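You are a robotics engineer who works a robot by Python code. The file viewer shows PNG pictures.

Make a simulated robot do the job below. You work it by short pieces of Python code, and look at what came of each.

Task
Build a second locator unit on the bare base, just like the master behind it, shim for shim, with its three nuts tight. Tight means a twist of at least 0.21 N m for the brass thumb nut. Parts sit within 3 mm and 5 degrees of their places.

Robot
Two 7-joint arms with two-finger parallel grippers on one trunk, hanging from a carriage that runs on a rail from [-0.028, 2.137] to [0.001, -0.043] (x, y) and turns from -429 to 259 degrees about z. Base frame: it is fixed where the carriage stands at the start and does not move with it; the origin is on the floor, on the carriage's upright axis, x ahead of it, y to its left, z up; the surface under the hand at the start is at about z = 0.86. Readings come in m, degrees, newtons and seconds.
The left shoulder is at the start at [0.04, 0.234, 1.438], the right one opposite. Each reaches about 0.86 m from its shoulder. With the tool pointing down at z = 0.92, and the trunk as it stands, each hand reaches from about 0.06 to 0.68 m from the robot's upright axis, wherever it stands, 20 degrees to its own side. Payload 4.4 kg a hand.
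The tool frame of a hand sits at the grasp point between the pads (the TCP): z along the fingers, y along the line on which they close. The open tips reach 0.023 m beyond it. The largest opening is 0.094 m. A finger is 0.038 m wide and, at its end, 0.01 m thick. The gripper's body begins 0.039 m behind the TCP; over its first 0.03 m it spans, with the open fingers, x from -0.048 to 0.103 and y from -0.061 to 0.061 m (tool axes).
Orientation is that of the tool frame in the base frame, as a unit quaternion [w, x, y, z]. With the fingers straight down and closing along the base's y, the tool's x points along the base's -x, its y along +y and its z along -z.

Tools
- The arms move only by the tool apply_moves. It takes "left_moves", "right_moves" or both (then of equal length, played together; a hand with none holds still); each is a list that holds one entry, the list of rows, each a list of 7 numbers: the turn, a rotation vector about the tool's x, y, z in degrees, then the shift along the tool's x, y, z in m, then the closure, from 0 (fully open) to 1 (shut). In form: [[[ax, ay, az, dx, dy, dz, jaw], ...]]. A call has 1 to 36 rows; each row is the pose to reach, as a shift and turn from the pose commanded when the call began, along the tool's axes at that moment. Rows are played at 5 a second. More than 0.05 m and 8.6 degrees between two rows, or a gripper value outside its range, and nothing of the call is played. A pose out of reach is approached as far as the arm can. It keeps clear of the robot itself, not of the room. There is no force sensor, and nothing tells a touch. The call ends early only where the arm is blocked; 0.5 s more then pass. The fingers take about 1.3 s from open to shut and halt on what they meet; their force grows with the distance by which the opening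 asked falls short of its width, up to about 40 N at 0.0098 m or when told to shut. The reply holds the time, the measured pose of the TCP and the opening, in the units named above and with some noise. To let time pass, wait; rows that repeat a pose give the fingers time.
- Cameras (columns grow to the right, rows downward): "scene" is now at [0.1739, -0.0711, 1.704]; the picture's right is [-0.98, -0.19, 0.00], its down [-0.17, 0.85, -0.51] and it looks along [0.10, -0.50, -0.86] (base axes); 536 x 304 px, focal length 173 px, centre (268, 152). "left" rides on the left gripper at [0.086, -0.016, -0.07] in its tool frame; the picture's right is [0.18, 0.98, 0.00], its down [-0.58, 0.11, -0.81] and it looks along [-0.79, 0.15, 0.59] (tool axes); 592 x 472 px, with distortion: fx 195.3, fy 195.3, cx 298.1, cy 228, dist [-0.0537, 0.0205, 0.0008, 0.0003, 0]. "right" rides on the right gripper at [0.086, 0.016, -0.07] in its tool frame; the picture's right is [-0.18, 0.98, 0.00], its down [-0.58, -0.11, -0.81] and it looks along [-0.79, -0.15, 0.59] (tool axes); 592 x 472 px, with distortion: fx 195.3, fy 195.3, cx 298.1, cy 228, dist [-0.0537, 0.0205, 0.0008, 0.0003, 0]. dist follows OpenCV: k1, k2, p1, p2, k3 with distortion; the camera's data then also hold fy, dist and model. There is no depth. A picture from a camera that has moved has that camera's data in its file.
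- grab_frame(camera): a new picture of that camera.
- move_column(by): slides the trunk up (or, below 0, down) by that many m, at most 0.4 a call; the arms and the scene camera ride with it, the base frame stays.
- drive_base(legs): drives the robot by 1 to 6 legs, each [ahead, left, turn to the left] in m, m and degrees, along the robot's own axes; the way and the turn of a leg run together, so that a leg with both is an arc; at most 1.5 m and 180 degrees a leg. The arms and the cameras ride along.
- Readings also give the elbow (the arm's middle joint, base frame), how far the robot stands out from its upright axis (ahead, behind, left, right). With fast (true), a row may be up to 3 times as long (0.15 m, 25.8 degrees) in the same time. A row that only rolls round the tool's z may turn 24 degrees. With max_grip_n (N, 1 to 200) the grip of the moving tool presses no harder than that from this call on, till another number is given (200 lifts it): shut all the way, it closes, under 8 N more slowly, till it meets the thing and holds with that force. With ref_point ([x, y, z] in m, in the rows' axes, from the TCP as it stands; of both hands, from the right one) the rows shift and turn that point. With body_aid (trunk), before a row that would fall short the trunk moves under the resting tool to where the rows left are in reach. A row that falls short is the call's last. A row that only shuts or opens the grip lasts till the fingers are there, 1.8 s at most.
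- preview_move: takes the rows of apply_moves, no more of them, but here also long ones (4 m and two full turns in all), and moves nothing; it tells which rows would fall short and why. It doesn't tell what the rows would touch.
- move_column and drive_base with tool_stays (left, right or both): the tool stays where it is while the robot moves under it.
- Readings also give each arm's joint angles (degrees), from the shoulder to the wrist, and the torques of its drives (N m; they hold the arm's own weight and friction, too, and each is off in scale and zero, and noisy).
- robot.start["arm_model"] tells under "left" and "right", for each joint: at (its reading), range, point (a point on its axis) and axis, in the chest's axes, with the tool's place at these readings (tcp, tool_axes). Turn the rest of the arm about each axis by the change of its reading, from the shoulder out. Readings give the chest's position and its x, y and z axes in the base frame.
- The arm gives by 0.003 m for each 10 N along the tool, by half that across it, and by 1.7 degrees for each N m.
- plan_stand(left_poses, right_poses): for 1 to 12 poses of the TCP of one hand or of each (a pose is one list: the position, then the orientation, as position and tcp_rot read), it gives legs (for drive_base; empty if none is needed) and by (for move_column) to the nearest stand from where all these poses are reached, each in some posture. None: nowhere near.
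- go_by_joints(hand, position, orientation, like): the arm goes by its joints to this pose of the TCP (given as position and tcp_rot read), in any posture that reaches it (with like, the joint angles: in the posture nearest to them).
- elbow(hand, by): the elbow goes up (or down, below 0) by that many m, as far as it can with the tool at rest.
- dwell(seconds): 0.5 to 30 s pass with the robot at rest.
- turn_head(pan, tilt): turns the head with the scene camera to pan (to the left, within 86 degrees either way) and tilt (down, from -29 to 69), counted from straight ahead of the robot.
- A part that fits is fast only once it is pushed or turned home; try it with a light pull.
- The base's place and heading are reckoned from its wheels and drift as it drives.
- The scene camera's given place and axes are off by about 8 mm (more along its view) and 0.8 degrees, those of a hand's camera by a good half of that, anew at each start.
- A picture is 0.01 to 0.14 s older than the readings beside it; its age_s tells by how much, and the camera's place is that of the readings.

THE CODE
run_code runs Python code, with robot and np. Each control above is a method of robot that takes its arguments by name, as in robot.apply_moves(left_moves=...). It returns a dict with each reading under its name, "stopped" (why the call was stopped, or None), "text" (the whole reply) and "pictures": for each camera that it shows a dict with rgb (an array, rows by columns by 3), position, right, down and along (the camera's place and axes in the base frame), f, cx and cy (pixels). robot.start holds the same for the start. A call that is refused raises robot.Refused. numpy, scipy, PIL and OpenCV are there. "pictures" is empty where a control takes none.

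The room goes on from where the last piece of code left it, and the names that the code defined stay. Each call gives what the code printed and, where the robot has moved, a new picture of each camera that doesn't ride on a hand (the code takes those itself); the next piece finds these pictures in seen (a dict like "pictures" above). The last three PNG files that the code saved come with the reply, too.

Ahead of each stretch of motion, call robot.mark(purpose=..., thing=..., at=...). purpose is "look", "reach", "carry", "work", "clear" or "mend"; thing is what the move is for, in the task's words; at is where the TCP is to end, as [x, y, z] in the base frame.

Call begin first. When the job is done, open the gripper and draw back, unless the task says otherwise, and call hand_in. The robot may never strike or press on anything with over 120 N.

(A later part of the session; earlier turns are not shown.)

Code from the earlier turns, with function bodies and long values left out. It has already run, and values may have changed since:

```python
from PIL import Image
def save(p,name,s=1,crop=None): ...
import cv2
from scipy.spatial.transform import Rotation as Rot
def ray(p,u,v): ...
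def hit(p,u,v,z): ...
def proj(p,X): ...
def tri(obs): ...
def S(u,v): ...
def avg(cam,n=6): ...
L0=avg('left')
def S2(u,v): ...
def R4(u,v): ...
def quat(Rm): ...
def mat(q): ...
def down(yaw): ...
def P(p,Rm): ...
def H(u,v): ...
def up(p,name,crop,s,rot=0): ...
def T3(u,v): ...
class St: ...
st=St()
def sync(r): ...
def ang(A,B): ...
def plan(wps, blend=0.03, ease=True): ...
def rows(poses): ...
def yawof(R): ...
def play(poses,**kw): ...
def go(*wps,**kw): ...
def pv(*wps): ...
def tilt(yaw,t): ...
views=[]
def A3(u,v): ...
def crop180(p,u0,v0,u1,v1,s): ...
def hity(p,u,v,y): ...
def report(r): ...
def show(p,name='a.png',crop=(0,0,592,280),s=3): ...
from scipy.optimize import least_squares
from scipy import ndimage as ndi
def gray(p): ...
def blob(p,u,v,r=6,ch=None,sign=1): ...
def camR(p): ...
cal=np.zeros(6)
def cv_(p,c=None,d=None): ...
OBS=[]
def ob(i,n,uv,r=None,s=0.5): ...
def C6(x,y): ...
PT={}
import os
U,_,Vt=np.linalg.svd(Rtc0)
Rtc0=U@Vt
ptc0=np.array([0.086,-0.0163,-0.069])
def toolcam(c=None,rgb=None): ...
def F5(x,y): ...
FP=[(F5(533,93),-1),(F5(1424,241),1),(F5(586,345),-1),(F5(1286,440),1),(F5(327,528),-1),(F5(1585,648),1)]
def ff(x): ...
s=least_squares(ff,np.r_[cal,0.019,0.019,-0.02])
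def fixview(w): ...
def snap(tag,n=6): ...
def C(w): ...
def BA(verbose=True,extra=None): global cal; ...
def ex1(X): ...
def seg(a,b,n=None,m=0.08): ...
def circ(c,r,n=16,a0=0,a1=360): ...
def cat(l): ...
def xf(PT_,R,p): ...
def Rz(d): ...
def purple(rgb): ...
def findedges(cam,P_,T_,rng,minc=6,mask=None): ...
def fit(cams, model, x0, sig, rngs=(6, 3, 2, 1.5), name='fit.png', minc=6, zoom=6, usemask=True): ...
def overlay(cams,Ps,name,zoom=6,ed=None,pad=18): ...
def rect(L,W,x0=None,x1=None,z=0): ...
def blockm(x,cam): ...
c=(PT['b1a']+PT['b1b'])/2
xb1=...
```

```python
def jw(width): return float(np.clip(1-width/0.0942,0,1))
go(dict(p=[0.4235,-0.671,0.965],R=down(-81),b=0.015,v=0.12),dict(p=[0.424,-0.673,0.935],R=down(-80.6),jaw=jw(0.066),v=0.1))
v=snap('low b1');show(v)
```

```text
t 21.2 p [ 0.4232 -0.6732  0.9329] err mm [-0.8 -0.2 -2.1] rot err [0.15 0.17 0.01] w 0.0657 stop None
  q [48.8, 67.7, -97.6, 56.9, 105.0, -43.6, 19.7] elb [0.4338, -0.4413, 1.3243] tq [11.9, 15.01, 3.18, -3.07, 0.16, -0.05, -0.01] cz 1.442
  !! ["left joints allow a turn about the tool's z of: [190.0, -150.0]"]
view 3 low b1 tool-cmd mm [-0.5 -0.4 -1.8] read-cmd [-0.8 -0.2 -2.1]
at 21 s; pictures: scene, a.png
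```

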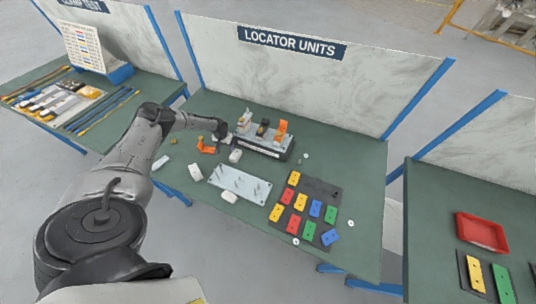

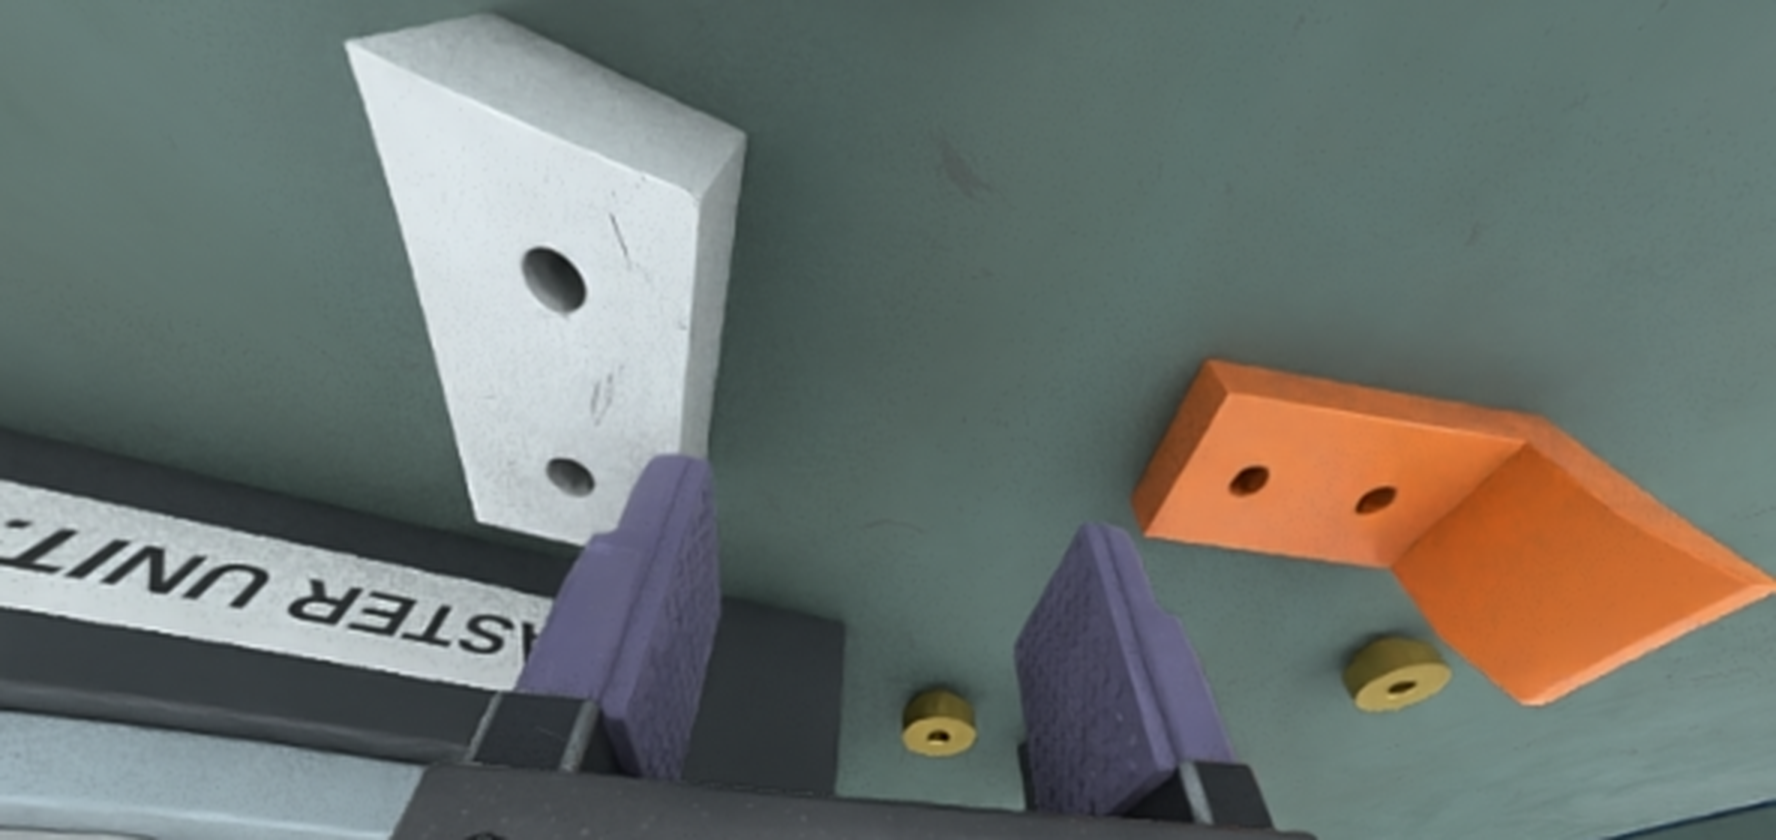

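```python
v3=views[3]
ob(3,'ora',T3(1249,481),9);ob(3,'orb',T3(1375,500),9);ob(2,'orb',T3(1286,419),7);ob(3,'nut2',T3(939,736),5);ob(3,'nut3',T3(1402,686),6);ob(2,'nut3',T3(1344,584),5)
for n,a,b in [('or1',(1227,392),(1163,339)),('or2',(1146,537),(1117,455)),('or3',(1527,443),(1390,369)),('or0',(1211,360),(1152,321)),('ped0',(845,622),(890,548))]:
    ob(3,n,T3(*a),s=.6);ob(2,n,T3(*b),s=.6)
def ex1(X): return np.array([(X[n][2]-X['b1a'][2])/0.0002 for n in ('b1b','b1fr','b1fl','b1bl','b1br')]+[(X[n][2]-X['ora'][2])/0.0002 for n in ('orb','or1','or2')])
BA(extra=ex1)
xb1o=fit([C(views[2]),C(views[0])],blockm,xb1,[.003,.003,.003,3,.004,.003,.002,.001,.002],rngs=(3,2,1.5),name=None)
a=hit(C(v3),*blob(v3,*T3(554,279),16),xb1o[2]);b=hit(C(v3),*blob(v3,*T3(570,477),12),xb1o[2]);print(a,b,np.linalg.norm(a-b))
x0=xb1o.copy();x0[:3]=(a+b)/2;x0[3]=np.degrees(np.arctan2(*(b-a)[[1,0]]))
xb1=fit([C(v3)],blockm,x0,[.003,.003,.003,3,.0001,.0001,.0001,.001,.002])
sc4=avg('scene');save(sc4,'d.png',7,(140,100,370,260))
```

```text
cal mm [ 1.4076  0.898  10.0394] deg [-0.0297  0.1649 -0.1055] sd [0.37 0.45 0.51] [0.18 0.16 0.14] cost 13.7 n 46
b1a [ 0.4214 -0.6544  0.8937] [(2, [0.0, -0.0]), (0, [-0.1, 0.2])]
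b1b [ 0.4275 -0.6905  0.8937] [(2, [0.0, -0.0]), (0, [-0.8, 0.2])]
b1bl [ 0.4508 -0.7057  0.8937] [(2, [-0.2, -0.1]), (0, [0.5, 0.7])]
b1br [ 0.411  -0.7129  0.8937] [(2, [0.2, -0.0]), (0, [-0.5, -0.3])]
b1fl [ 0.438  -0.6334  0.8937] [(2, [-0.1, 0.2]), (0, [0.4, -0.7])]
b1fr [ 0.3979 -0.6402  0.8937] [(2, [-0.0, -0.0]), (0, [0.0, 0.0])]
b1fr0 [ 0.3986 -0.6389  0.856 ] [(2, [-0.1, 0.1]), (0, [0.6, -0.3])]
lab0 [ 0.3893 -0.751   0.8727] [(2, [-0.0, 0.0]), (0, [0.0, -0.0])]
lab1 [ 0.3911 -0.7535  0.9044] [(2, [0.0, -0.3]), (0, [-0.2, 0.7])]
mblkL [ 0.384  -0.7747  0.949 ] [(1, [0.1, -0.3]), (2, [-0.1, 0.5])]
mblkR [ 0.3459 -0.7757  0.9492] [(1, [0.2, 0.1]), (2, [-0.0, 0.1]), (0, [-0.8, -0.4])]
mbolt [ 0.407  -0.7697  0.9518] [(2, [0.0, 0.2]), (0, [-0.2, -0.3]), (1, [0.0, -0.0])]
nut2 [ 0.4847 -0.7841  0.873 ] [(2, [-0.1, -0.1]), (0, [-0.2, 0.6]), (3, [0.1, 0.0])]
nut3 [ 0.6317 -0.694   0.8729] [(3, [-0.0, 0.0]), (2, [0.0, -0.0])]
or0 [ 0.4875 -0.6319  0.8584] [(3, [-0.0, 0.1]), (2, [0.0, -0.1])]
or1 [ 0.4874 -0.6326  0.8715] [(3, [0.3, -0.3]), (2, [-0.5, 0.5])]
or2 [ 0.497  -0.6719  0.8715] [(3, [0.1, -0.2]), (2, [-0.1, 0.3])]
or3 [ 0.565  -0.617   0.8703] [(3, [-0.0, 0.1]), (2, [0.0, -0.1])]
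ora [ 0.5097 -0.6483  0.8715] [(2, [0.1, -0.0]), (0, [0.5, 0.5]), (3, [-0.1, 0.0])]
orb [ 0.5453 -0.6408  0.8715] [(3, [-0.1, 0.1]), (2, [0.1, -0.2])]
ped0 [ 0.4352 -0.7548  0.8513] [(3, [-0.0, -0.0]), (2, [0.0, 0.0])]
D mm {0: [-0.2, -0.1, 0.0], 1: [0.2, 0.4, -0.3], 2: [-0.2, 0.0, 0.3], 3: [0.2, -0.3, 0.0]}
fit [  0.4246  -0.6733   0.8928 -80.5789   0.0744   0.0416   0.0369   0.0043  -0.0001] n 192 med px 0.12 sd [0.0001 0.0002 0.0003 0.1512 0.0002 0.0001 0.0002 0.0001 0.0001]
[ 0.3591 -0.6496  0.8928] [ 0.3592 -0.6874  0.8928] 0.03780965946463737
fit [  0.3596  -0.6679   0.8942 -89.8855   0.0744   0.0412   0.0372   0.0045  -0.    ] n 82 med px 0.11 sd [0.0001 0.0001 0.0003 0.0934 0.0001 0.0001 0.0002 0.     0.0001]
at 21 s; pictures: fit.png, d.png
```

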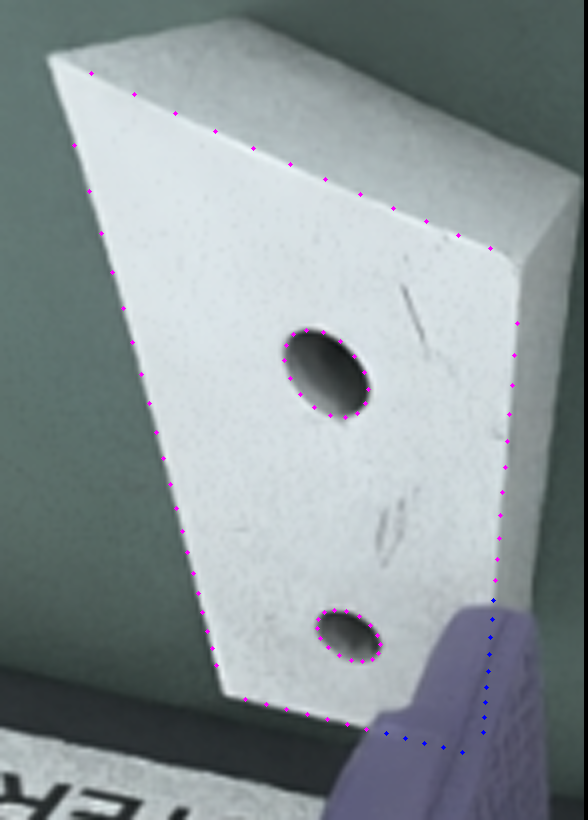

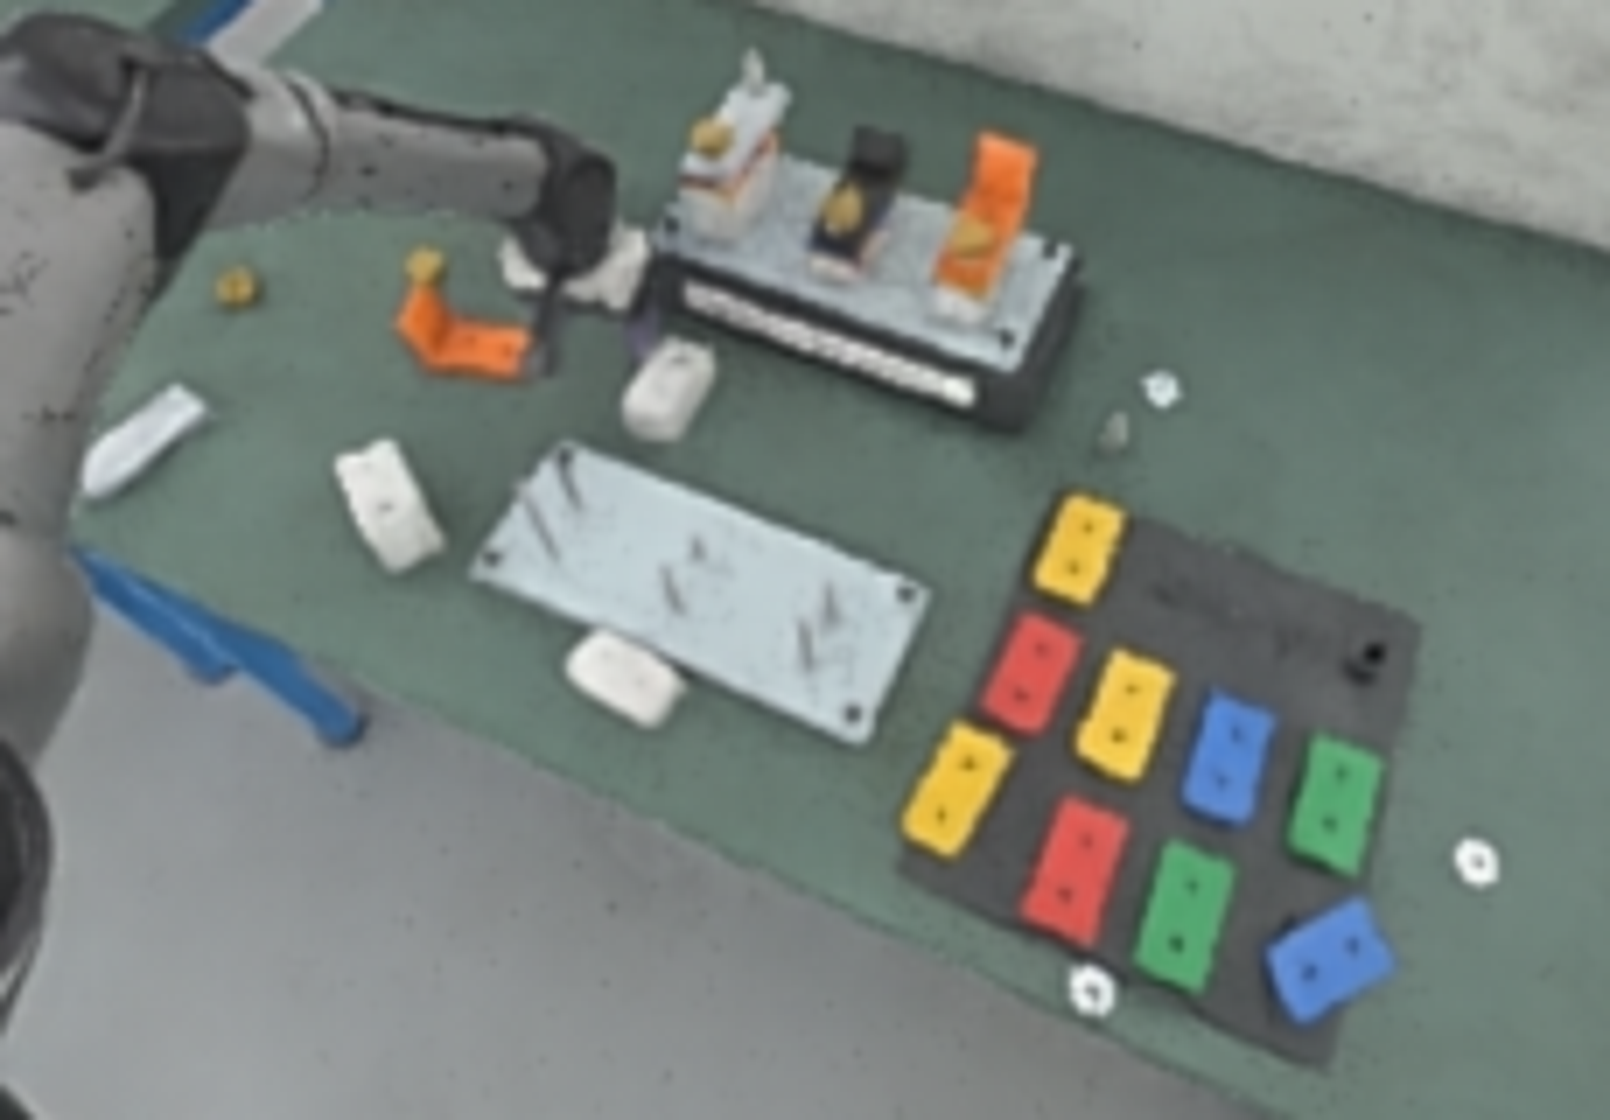

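```python
v0=views[0]
for n,(u,v) in dict(boltBR=(830,162),boltTR=(748,325),boltBL=(1168,465),boltTL=(1069,544)).items():
    ob(0,n,T3(u,v),8 if n=='boltBR' else 6)
for zb in (0.872,0.878):
  print(zb,{n:hit(C(v0),*T3(u,v),zb)[:2].round(4).tolist() for n,(u,v) in dict(st3=(873,252),dw3=(838,313),st2=(1009,367),dw2=(971,407),st1=(1111,456),dw1=(1073,487)).items()})
  print(hit(C(views[2]),*T3(1028,56),zb),hit(C(v0),*C6(805,384),zb))
print(tri([(C(views[2]),*T3(1028,56)),(C(v0),*C6(805,384))]))
```

```text
0.872 {'st3': [0.1504, -0.5041], 'dw3': [0.1517, -0.5434], 'st2': [0.2594, -0.504], 'dw2': [0.258, -0.5394], 'st1': [0.3671, -0.5043], 'dw1': [0.3657, -0.5394]}
[ 0.4189 -0.5896  0.872 ] [ 0.4191 -0.5903  0.872 ]
0.878 {'st3': [0.1495, -0.5026], 'dw3': [0.1508, -0.5413], 'st2': [0.2568, -0.5024], 'dw2': [0.2555, -0.5374], 'st1': [0.3629, -0.5028], 'dw1': [0.3615, -0.5374]}
[ 0.4179 -0.5893  0.878 ] [ 0.4141 -0.5874  0.878 ]
(array([ 0.4187, -0.5897,  0.8727]), [array([-0.3,  0.3]), array([ 0.1, -0. ])])
at 21 s; pictures: none, as the robot has not moved
```

```python
robot.mark(purpose='reach',thing='the 36 mm riser block',at=[0.36,-0.671,0.906])
go(dict(p=[0.36,-0.671,0.937],R=down(-89.9),b=0.012,v=0.12),dict(p=[0.36,-0.671,0.907],v=0.07))
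v=snap('at b1');
x0=xb1.copy()
xb=fit([C(v)],blockm,x0,[.003,.003,.003,3,.0001,.0001,.0001,.001,.002],rngs=(8,4,2,1.5))
print('in tool',v['wR'].T@(xb[:3]-v['wp']),xb[3]-yawof(v['wR']))
```

```text
t 23.0 p [ 0.3596 -0.6687  0.9056] err mm [-0.4  2.3 -1.4] rot err [0.08 0.08 0.06] w 0.0657 stop None
  q [48.6, 62.7, -97.9, 59.6, 97.3, -42.0, 21.8] elb [0.4129, -0.4535, 1.3074] tq [13.03, 13.9, 3.01, -2.47, 0.12, -0.07, -0.02] cz 1.442
  !! ["left joints allow a turn about the tool's z of: [190.0, -150.0]"]
view 4 at b1 tool-cmd mm [-0.5  2.  -1.9] read-cmd [-0.4  2.3 -1.4]
fit [  0.3612  -0.6674   0.8948 -89.9128   0.0743   0.0413   0.0373   0.0044  -0.0007] n 96 med px 0.14 sd [0.0001 0.0001 0.0002 0.1133 0.0001 0.0001 0.0001 0.0001 0.0001]
in tool [0.0016 0.0017 0.0103] -0.09955596352693874
at 23 s; pictures: scene, fit.png
```

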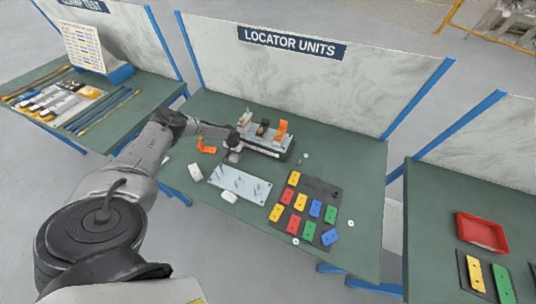

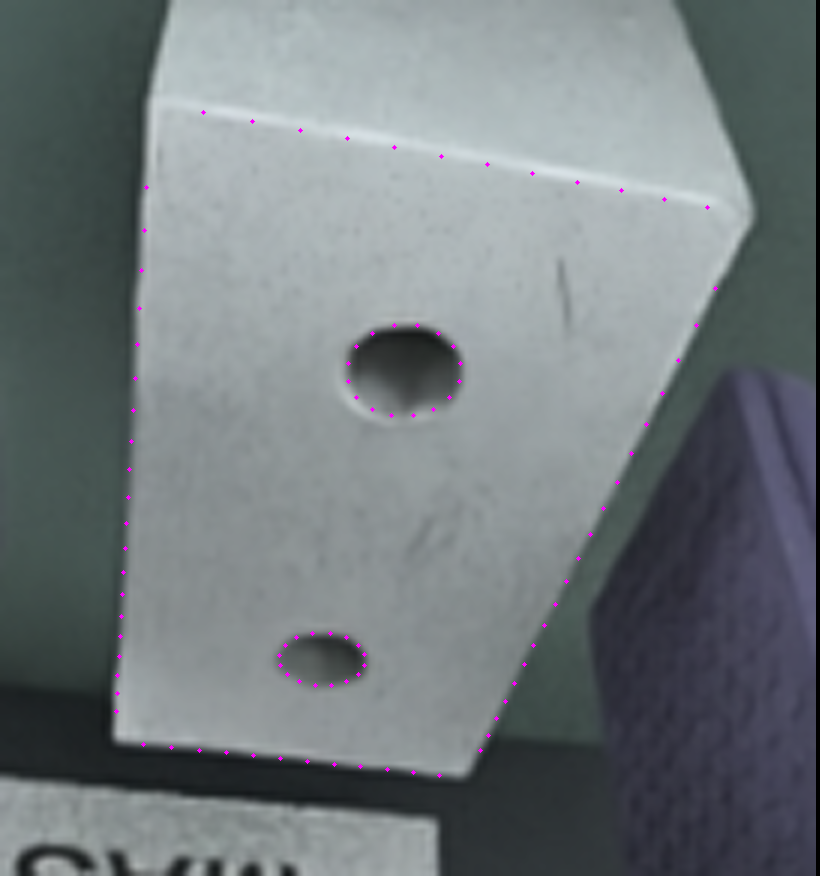

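```python
def grip(j=1.0,**kw):
    r=play([(st.p,st.R,j)],**kw);return r
robot.mark(purpose='carry',thing='the 36 mm riser block',at=[0.151,-0.524,0.921])
grip(1.0)
go(dict(p=[0.36,-0.671,0.99],b=0.05,v=0.16),dict(p=[0.27,-0.57,1.045],R=down(-90),b=0.05),dict(p=[0.225,-0.50,1.04]))
v=snap('carry b1');show(v)
```

```text
t 24.4 p [ 0.3597 -0.6698  0.907 ] err mm [-0.3  1.2  0. ] rot err [0.   0.   0.06] w 0.0399 stop None
  q [48.6, 62.7, -97.8, 59.6, 97.3, -42.0, 21.8] elb [0.4129, -0.4535, 1.3074] tq [12.88, 12.97, 3.18, -2.74, 0.31, -0.23, -0.19] cz 1.442
  !! ["left joints allow a turn about the tool's z of: [190.0, -150.0]"]
t 26.9 p [ 0.2251 -0.4989  1.04  ] err mm [0.1 1.1 0. ] rot err [-0.08 -0.08  0.32] w 0.0399 stop None
  q [62.7, 79.9, -105.2, 121.8, 60.3, -58.3, 78.0] elb [0.4823, -0.4143, 1.3877] tq [11.16, 7.77, 5.66, 3.11, 0.28, -0.08, -0.06] cz 1.4384
  !! ["left joints allow a turn about the tool's z of: [250.0, -90.0]"]
view 5 carry b1 tool-cmd mm [-0.8  1.1 -0.5] read-cmd [0.1 1.1 0. ]
at 27 s; pictures: scene, a.png
```

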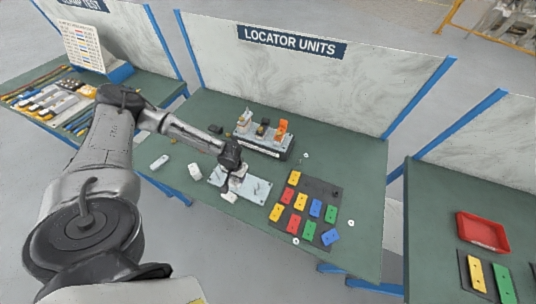

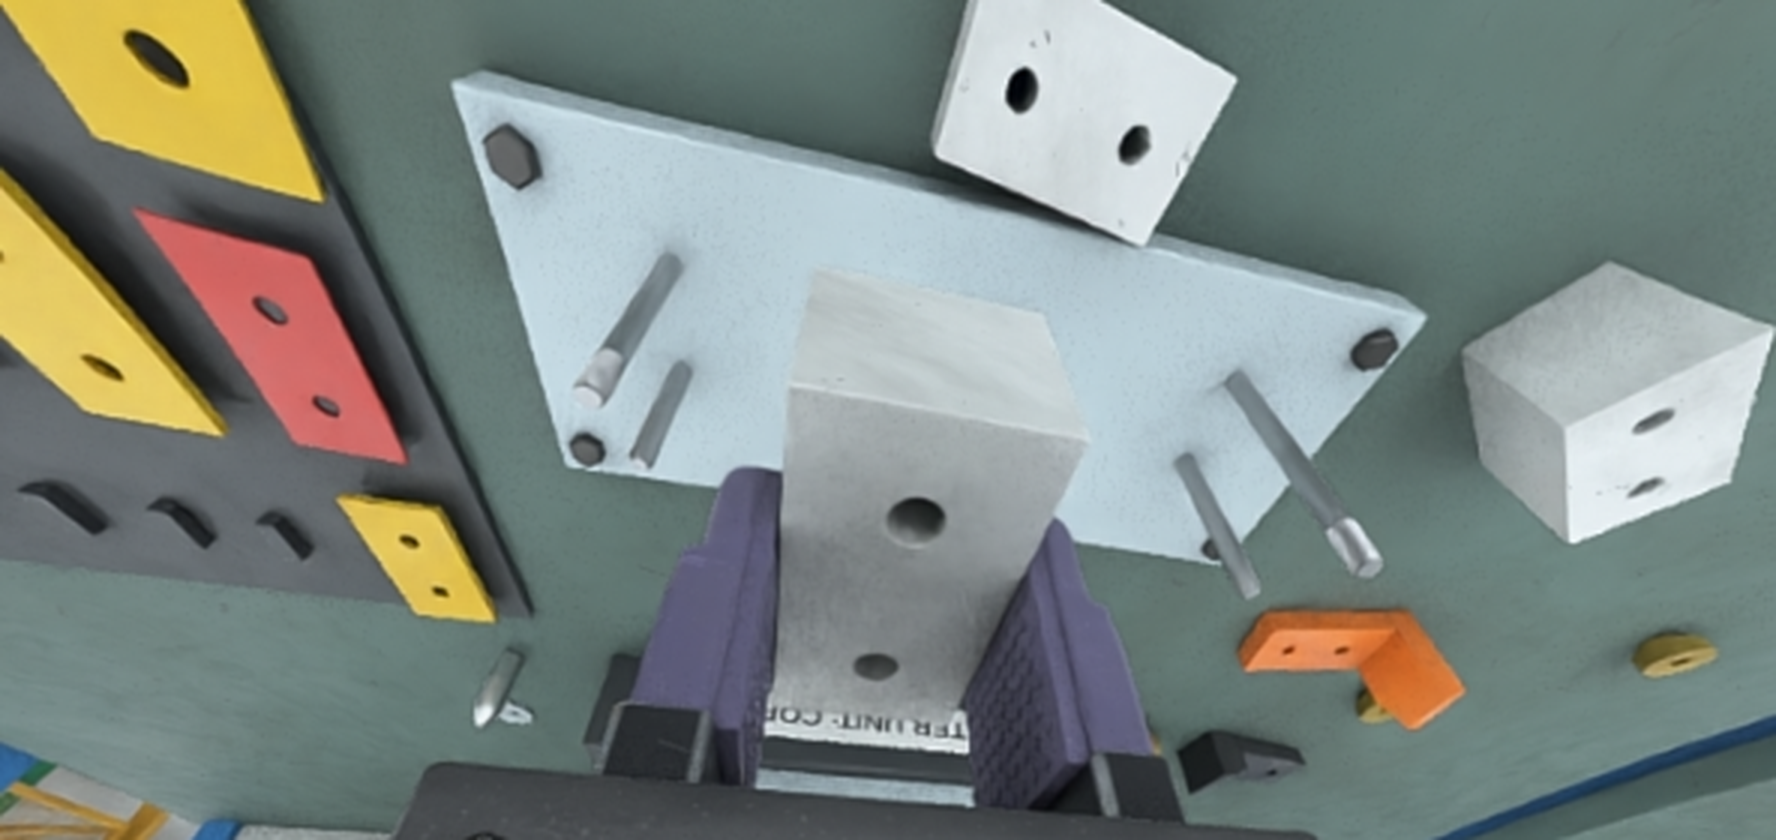

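```python
v5=views[5]
ob(5,'boltBR',T3(512,156),15);ob(5,'boltTR',T3(587,449),8);ob(5,'boltBL',T3(1373,350),11)
for n,a,b,r1,r0 in [('b3a',(1022,89),(1077,278),11,5),('b3b',(1134,144),(1109,325),10,5),('b2a',(1653,421),(1250,541),9,3.2),('b2b',(1646,487),(1244,575),8,3.2),('y1a',(409,541),(546,320),5,4.5),('y1b',(441,592),(534,368),4.5,4),('r1a',(270,310),(590,134),9,6),('r1b',(326,405),(570,203),8,5.5),('y2b',(157,60),(660,12),18,6),('y3b',(102,367),(411,90),11,7)]:
    ch=0 if n[0] in 'ry' else None
    ob(5,n,blob(v5,*T3(*a),r1,ch),s=0.35);ob(0,n,blob(v0,*T3(*b),r0,ch),s=0.35)
ob(5,'ora',T3(1288,650),s=.6);ob(5,'orb',T3(1342,650),s=.6)
for n,a,b in [('cBR',(453,85),(1297,1275)),('cTR',(566,467),(1498,845)),('cBL',(1427,317),(558,579))]:
    ob(5,n,T3(*a),s=.8);ob(0,n,C6(*b),s=.8)
ob(0,'cTL',C6(805,384),s=.8);ob(2,'cTL',T3(1028,56),s=.8)
def ex1(X):
    o=[(X[n][2]-X['b1a'][2])/0.0002 for n in ('b1b','b1fr','b1fl','b1bl','b1br')]+[(X[n][2]-X['ora'][2])/0.0002 for n in ('orb','or1','or2')]
    o+=[(X[n][2]-X['boltBR'][2])/0.0003 for n in ('boltTR','boltBL')]+[(X[n][2]-X['cBR'][2])/0.0003 for n in ('cTR','cBL','cTL')]
    o+=[(X[n+'a'][2]-X[n+'b'][2])/0.0002 for n in ('b2','b3','y1','r1')]
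    return np.array(o)
BA(extra=ex1)
```

```text
cal mm [1.3505 1.0088 9.9575] deg [ 0.0249  0.1979 -0.1152] sd [0.34 0.45 0.51] [0.18 0.15 0.13] cost 28.8 n 82
b1a [ 0.4214 -0.6546  0.8928] [(2, [0.0, -0.1]), (0, [-0.1, 0.2])]
b1b [ 0.4275 -0.6908  0.8928] [(2, [0.0, -0.0]), (0, [-0.9, 0.3])]
b1bl [ 0.4509 -0.706   0.8928] [(2, [-0.2, -0.1]), (0, [0.4, 0.8])]
b1br [ 0.4109 -0.7133  0.8928] [(2, [0.2, -0.0]), (0, [-0.6, -0.3])]
b1fl [ 0.4381 -0.6335  0.8928] [(2, [-0.1, 0.1]), (0, [0.4, -0.6])]
b1fr [ 0.3977 -0.6403  0.8928] [(2, [0.0, -0.0]), (0, [-0.0, 0.0])]
b1fr0 [ 0.3985 -0.639   0.855 ] [(2, [-0.1, 0.1]), (0, [0.6, -0.3])]
b2a [ 0.465  -0.4691  0.9304] [(5, [-0.1, -0.0]), (0, [0.2, 0.1])]
b2b [ 0.4928 -0.488   0.9304] [(5, [-0.1, 0.2]), (0, [0.5, -0.2])]
b3a [ 0.2527 -0.443   0.8721] [(5, [0.1, 0.0]), (0, [-0.0, -0.1])]
b3b [ 0.2899 -0.4473  0.8721] [(5, [-0.1, -0.0]), (0, [0.2, 0.2])]
boltBL [ 0.4068 -0.4815  0.8773] [(0, [-0.8, -0.8]), (5, [0.3, 0.2])]
boltBR [ 0.1085 -0.4842  0.8773] [(0, [0.0, -0.0]), (5, [-0.0, 0.0])]
boltTR [ 0.1095 -0.5809  0.8773] [(0, [-0.1, 0.1]), (5, [0.0, -0.1])]
cBL [ 0.4192 -0.469   0.8726] [(5, [-0.3, -0.2]), (0, [0.7, 0.6])]
cBR [ 0.0952 -0.4726  0.8726] [(5, [-0.0, -0.5]), (0, [-0.5, 1.0])]
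cTL [ 0.4186 -0.5894  0.8726] [(0, [0.3, 0.2]), (2, [-0.1, -0.0])]
cTR [ 0.096  -0.5948  0.8726] [(5, [0.1, -0.4]), (0, [-0.3, 0.3])]
lab0 [ 0.3892 -0.751   0.8723] [(2, [0.0, -0.0]), (0, [-0.0, 0.0])]
lab1 [ 0.3909 -0.7534  0.9041] [(2, [0.0, -0.3]), (0, [-0.2, 0.7])]
mblkL [ 0.3839 -0.7743  0.949 ] [(1, [0.1, -0.3]), (2, [-0.1, 0.5])]
mblkR [ 0.3458 -0.7754  0.9491] [(1, [0.2, 0.1]), (2, [-0.0, 0.1]), (0, [-0.8, -0.4])]
mbolt [ 0.4068 -0.7693  0.9518] [(2, [0.0, 0.2]), (0, [-0.2, -0.2]), (1, [0.0, -0.0])]
nut2 [ 0.4844 -0.7835  0.873 ] [(2, [-0.1, -0.1]), (0, [-0.2, 0.7]), (3, [0.1, 0.0])]
nut3 [ 0.631  -0.6935  0.8731] [(3, [-0.0, 0.0]), (2, [0.0, -0.0])]
or0 [ 0.487  -0.6316  0.8589] [(3, [-0.0, 0.1]), (2, [0.0, -0.1])]
or1 [ 0.4869 -0.6323  0.8719] [(3, [0.3, -0.3]), (2, [-0.5, 0.5])]
or2 [ 0.4964 -0.6714  0.8719] [(3, [0.1, -0.2]), (2, [-0.1, 0.3])]
or3 [ 0.5644 -0.6168  0.8706] [(3, [-0.0, 0.0]), (2, [0.0, -0.1])]
ora [ 0.5091 -0.6479  0.8719] [(2, [0.1, -0.0]), (0, [0.5, 0.8]), (3, [-0.1, -0.0]), (5, [-0.0, 0.1])]
orb [ 0.5446 -0.6404  0.8719] [(3, [-0.1, 0.1]), (2, [0.0, -0.2]), (5, [0.5, -0.1])]
ped0 [ 0.435  -0.7543  0.8515] [(3, [-0.0, -0.0]), (2, [0.0, 0.0])]
r1a [ 0.0053 -0.5482  0.8712] [(5, [0.0, 0.0]), (0, [-0.0, -0.1])]
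r1b [ 0.0036 -0.5841  0.8712] [(5, [-0.0, 0.1]), (0, [0.1, -0.0])]
y1a [ 0.0061 -0.6538  0.8733] [(5, [0.0, -0.0]), (0, [-0.0, 0.0])]
y1b [ 0.0065 -0.69    0.8733] [(5, [-0.0, 0.0]), (0, [0.0, 0.0])]
y2b [ 0.0205 -0.4868  0.8708] [(5, [0.0, -0.1]), (0, [-0.2, 0.2])]
y3b [-0.0655 -0.5823  0.8743] [(5, [0.0, 0.1]), (0, [0.1, -0.2])]
D mm {0: [-0.4, -0.3, 0.0], 1: [0.2, 0.4, -0.3], 2: [-0.3, 0.0, 0.1], 3: [0.1, -0.2, -0.0], 5: [0.4, 0.1, 0.2]}
at 27 s; pictures: none, as the robot has not moved
```

```python
def cyl(xy,r,z0,z1,cam,n=10):
    d=np.array(xy)-cam['position'][:2];D_=np.linalg.norm(d);d=d/D_;nn=np.array([-d[1],d[0]]);a=min(r/D_,0.99);out=[]
    for sgn in (-1,1):
        q=np.array(xy)+r*(sgn*nn*np.sqrt(1-a*a)-d*a);out.append(seg([*q,z0],[*q,z1],n,m=0.0))
    return out
def farcap(xy,r,z,cam,n=7,half=65,near=False):
    d=np.array(xy)-cam['position'][:2];a=np.degrees(np.arctan2(d[1],d[0]))+(180 if near else 0);return circ([*xy,z],r,n,a-half,a+half)
# base frame: origin centre of top face, X along the long side
def pinxy(x,s,k):  # station s 0..2 (left to right), k 0 stud 1 dowel
    return (Rz(x[3])@np.array([(1-s)*x[6]+x[7],x[8]-k*x[9],0]))[:2]+x[:2]
def basem(x,cam):
    L,W=x[4:6];out=[xf(cat([(p,t) for p,t in rect(L,W)]),Rz(x[3]),x[:3])]
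    for s in range(3):
        for k in (0,1):
            if (s,k) in cam.get('skip',()): continue
            h=x[13+2*s+k];xy=pinxy(x,s,k)
            if k==0:
                out+=cyl(xy,x[10],x[2]+0.008,x[2]+h-0.026,cam,8)+cyl(xy,x[11],x[2]+h-0.014,x[2]+h-0.004,cam,4)+[farcap(xy,x[11]-0.001,x[2]+h,cam,5,45)]
            else: out+=cyl(xy,x[12],x[2]+0.008,x[2]+h-0.005,cam,10)+[farcap(xy,x[12]-0.001,x[2]+h,cam,5,45)]
    return cat(out)
xB0=np.array([0.2573,-0.5315,0.8726,0.8,0.323,0.121,0.1065,0,0.028,0.037,0.0036,0.0043,0.0036,0.106,0.08,0.072,0.046,0.087,0.061])
for n,(u,v_) in dict(st3=(589,397),dw3=(640,463),st1=(1369,568),dw1=(1250,591)).items():
    s={'1':0,'3':2}[n[2]];k=int(n[0]=='d');xy=pinxy(xB0,s,k);o,d=ray(C(v5),*T3(u,v_));t=(xy-o[:2])@d[:2]/(d[:2]@d[:2]);print(n,xy,o+t*d)
for n,(u,v_) in dict(st2=(895,648),dw2=(990,610),st3=(1200,862),dw3=(1273,785)).items():
    s={'2':1,'3':2}[n[2]];k=int(n[0]=='d');xy=pinxy(xB0,s,k);o,d=ray(C(v0),*C6(u,v_));t=(xy-o[:2])@d[:2]/(d[:2]@d[:2]);print(n,xy,o+t*d)
ims=[Image.fromarray(v5['rgb']).crop(c).resize(((c[2]-c[0])*10,(c[3]-c[1])*10),Image.BICUBIC) for c in [(175,75,245,165),(380,115,470,205)]]
W=Image.new('RGB',(1600,900));W.paste(ims[0],(0,0));W.paste(ims[1],(700,0));W.save('b.png')
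```

```text
st3 [ 0.1504 -0.505 ] [ 0.1512 -0.5055  0.963 ]
dw3 [ 0.1509 -0.542 ] [ 0.1513 -0.5421  0.9356]
st1 [ 0.3634 -0.502 ] [ 0.3629 -0.5029  0.9828]
dw1 [ 0.3639 -0.539 ] [ 0.3635 -0.5396  0.9556]
st2 [ 0.2569 -0.5035] [ 0.2567 -0.5039  0.9472]
dw2 [ 0.2574 -0.5405] [ 0.2571 -0.5409  0.918 ]
st3 [ 0.1504 -0.505 ] [ 0.1508 -0.5047  0.962 ]
dw3 [ 0.1509 -0.542 ] [ 0.1515 -0.5418  0.9348]
at 27 s; pictures: b.png
```

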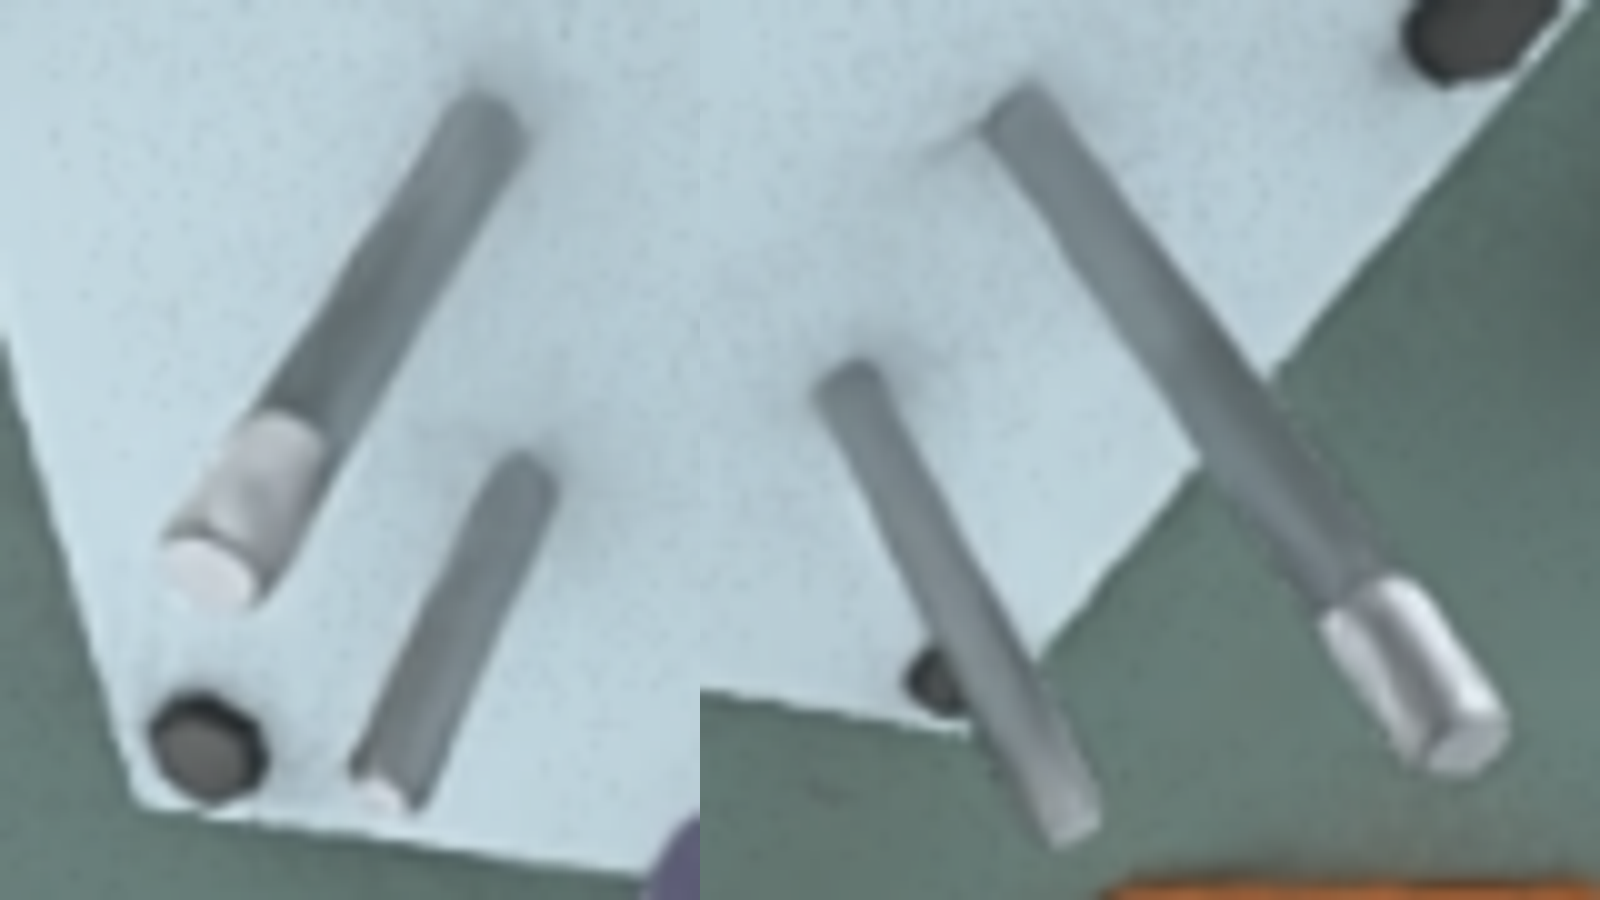

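```python
xB0[13:]=[0.110,0.083,0.0745,0.046,0.090,0.0625];xB0[10:13]=[0.0037,0.004,0.0036]
c5=C(v5);c5['skip']=[(1,0),(1,1)];c0=C(v0)
sigB=[.002,.002,.002,1,.003,.003,.002,.0003,.002,.002,.0005,.0005,.0005]+[.002]*6
xB=fit([c5,c0],basem,xB0,sigB,rngs=(2.5,2,1.5),zoom=4)
for s in range(3): print(pinxy(xB,s,0),pinxy(xB,s,1))
# held block in the tool frame; part frame: X along -tool x, Z along -tool z
TD=np.diag([-1.,1,-1])
def heldR(x): return TD@Rot.from_euler('zyx',[x[3],x[4],x[5]],degrees=True).as_matrix()
def heldblock(x,cam):
    L,W,sp,r,H=x[6:11]
    parts=rect(L,W)+[circ((-sp/2,0,0),r,20),circ((sp/2,0,0),r,20),seg((-L/2,-W/2,-H),(-L/2,W/2,-H),12),seg((-L/2,-W/2,0),(-L/2,-W/2,-H),10),seg((-L/2,W/2,0),(-L/2,W/2,-H),10)]
    return xf(cat(parts),heldR(x),x[:3])
xh=fit([toolcam(rgb=v5['rgb'])],heldblock,[0.001,0,0.0105,0,0,0,0.0744,0.0415,0.037,0.0044,0.038],[.002,.001,.002,1,1,1,.002,.001,.0001,.001,.003],name='b.png',minc=3)
```

```text
fit [ 0.2577 -0.5313  0.8735  0.5593  0.3243  0.1224  0.1063 -0.0001  0.0269  0.0364  0.0037  0.0038  0.0039  0.1097  0.0824  0.0723  0.0435  0.0885  0.0626] n 341 med px 0.13 sd [0.0002 0.0002 0.0004 0.0426 0.0005 0.0003 0.0002 0.0002 0.0002 0.0001 0.0001 0.0001 0.0001 0.0005 0.0005 0.0008 0.0009 0.001  0.0008]
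[ 0.3636 -0.5034] [ 0.364  -0.5397]
[ 0.2574 -0.5044] [ 0.2577 -0.5408]
[ 0.1511 -0.5054] [ 0.1514 -0.5418]
fit [ 0.0045  0.0002  0.0084 -0.0831  0.6524 -0.26    0.0719  0.04    0.037   0.0043  0.0402] n 98 med px 0.2 sd [0.0004 0.0001 0.0004 0.129  0.2121 0.1976 0.0004 0.0003 0.0001 0.0001 0.0007]
at 27 s; pictures: fit.png, b.png
```

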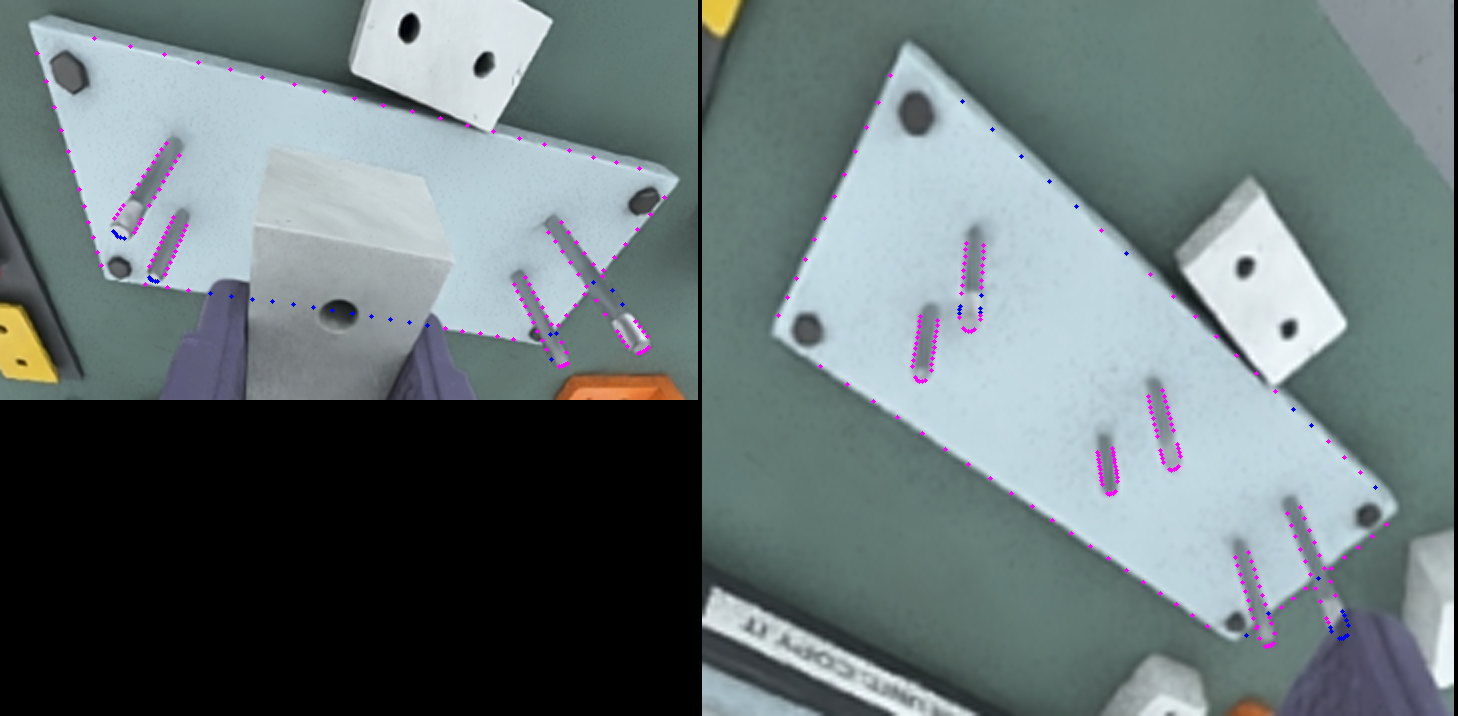

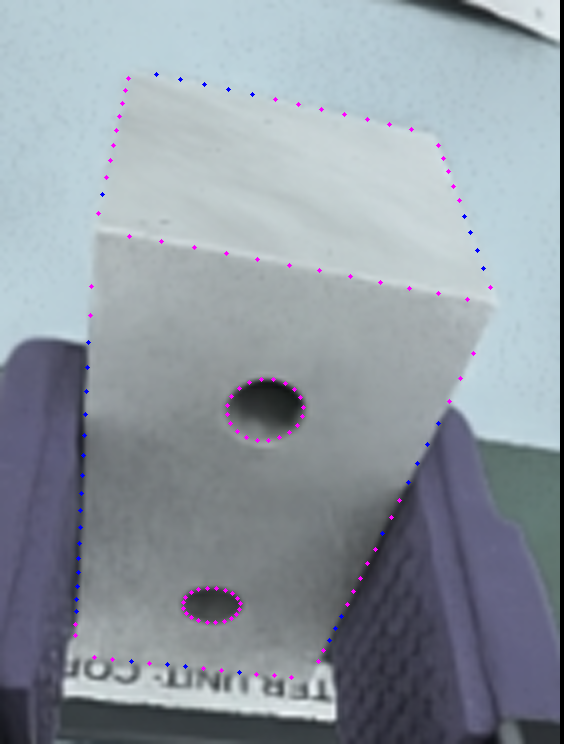

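```python
xj=fit([C(views[3]),C(views[4])],blockm,xb,[.003,.003,.003,3,.003,.003,.003,.001,.0002],rngs=(5,3,2,1.5),name=None)
print('in tool at view 4',views[4]['wR'].T@(xj[:3]-views[4]['wp']))
for w in (views[4],v5):
  for sc_ in (1.0,1.012):
    xh=fit([toolcam(rgb=w['rgb'])],heldblock,[0.003,0.0017*(w is views[4]),0.009,0,0,0,0.072*sc_,0.040*sc_,0.036*sc_,0.0044,0.038],[.003,.001,.003,1,.1,.1,.00003,.00003,.00003,.001,.003],name='b.png',minc=3,rngs=(4,3,2,1.5))
```

```text
fit [  0.3607  -0.6654   0.8972 -89.861    0.0714   0.04     0.0359   0.0044   0.0002] n 163 med px 0.23 sd [0.     0.0001 0.0001 0.0774 0.0003 0.0001 0.0002 0.     0.0001]
in tool at view 4 [0.0037 0.0012 0.0078]
fit [ 0.0044  0.0012  0.0077  0.0588  0.4304 -0.0289  0.072   0.04    0.036   0.0045  0.0402] n 134 med px 0.19 sd [0.0001 0.     0.0001 0.0859 0.1131 0.091  0.     0.     0.     0.0001 0.0003]
fit [ 0.0035  0.0014  0.0086  0.0563  0.4369 -0.031   0.0729  0.0405  0.0364  0.0045  0.0406] n 134 med px 0.18 sd [0.0001 0.     0.0001 0.0864 0.1136 0.0917 0.     0.     0.     0.0001 0.0003]
fit [ 0.0046  0.0001  0.0082 -0.0951  0.2858 -0.0018  0.072   0.04    0.036   0.0044  0.037 ] n 97 med px 0.3 sd [0.0001 0.0001 0.0001 0.1191 0.1427 0.0936 0.     0.     0.     0.0001 0.0006]
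fit [ 0.0037  0.0003  0.009  -0.065   0.3012 -0.0057  0.0729  0.0405  0.0364  0.0045  0.0413] n 101 med px 0.27 sd [0.0001 0.0001 0.0001 0.1129 0.1358 0.0913 0.     0.     0.     0.0001 0.0004]
at 27 s; pictures: b.png
```

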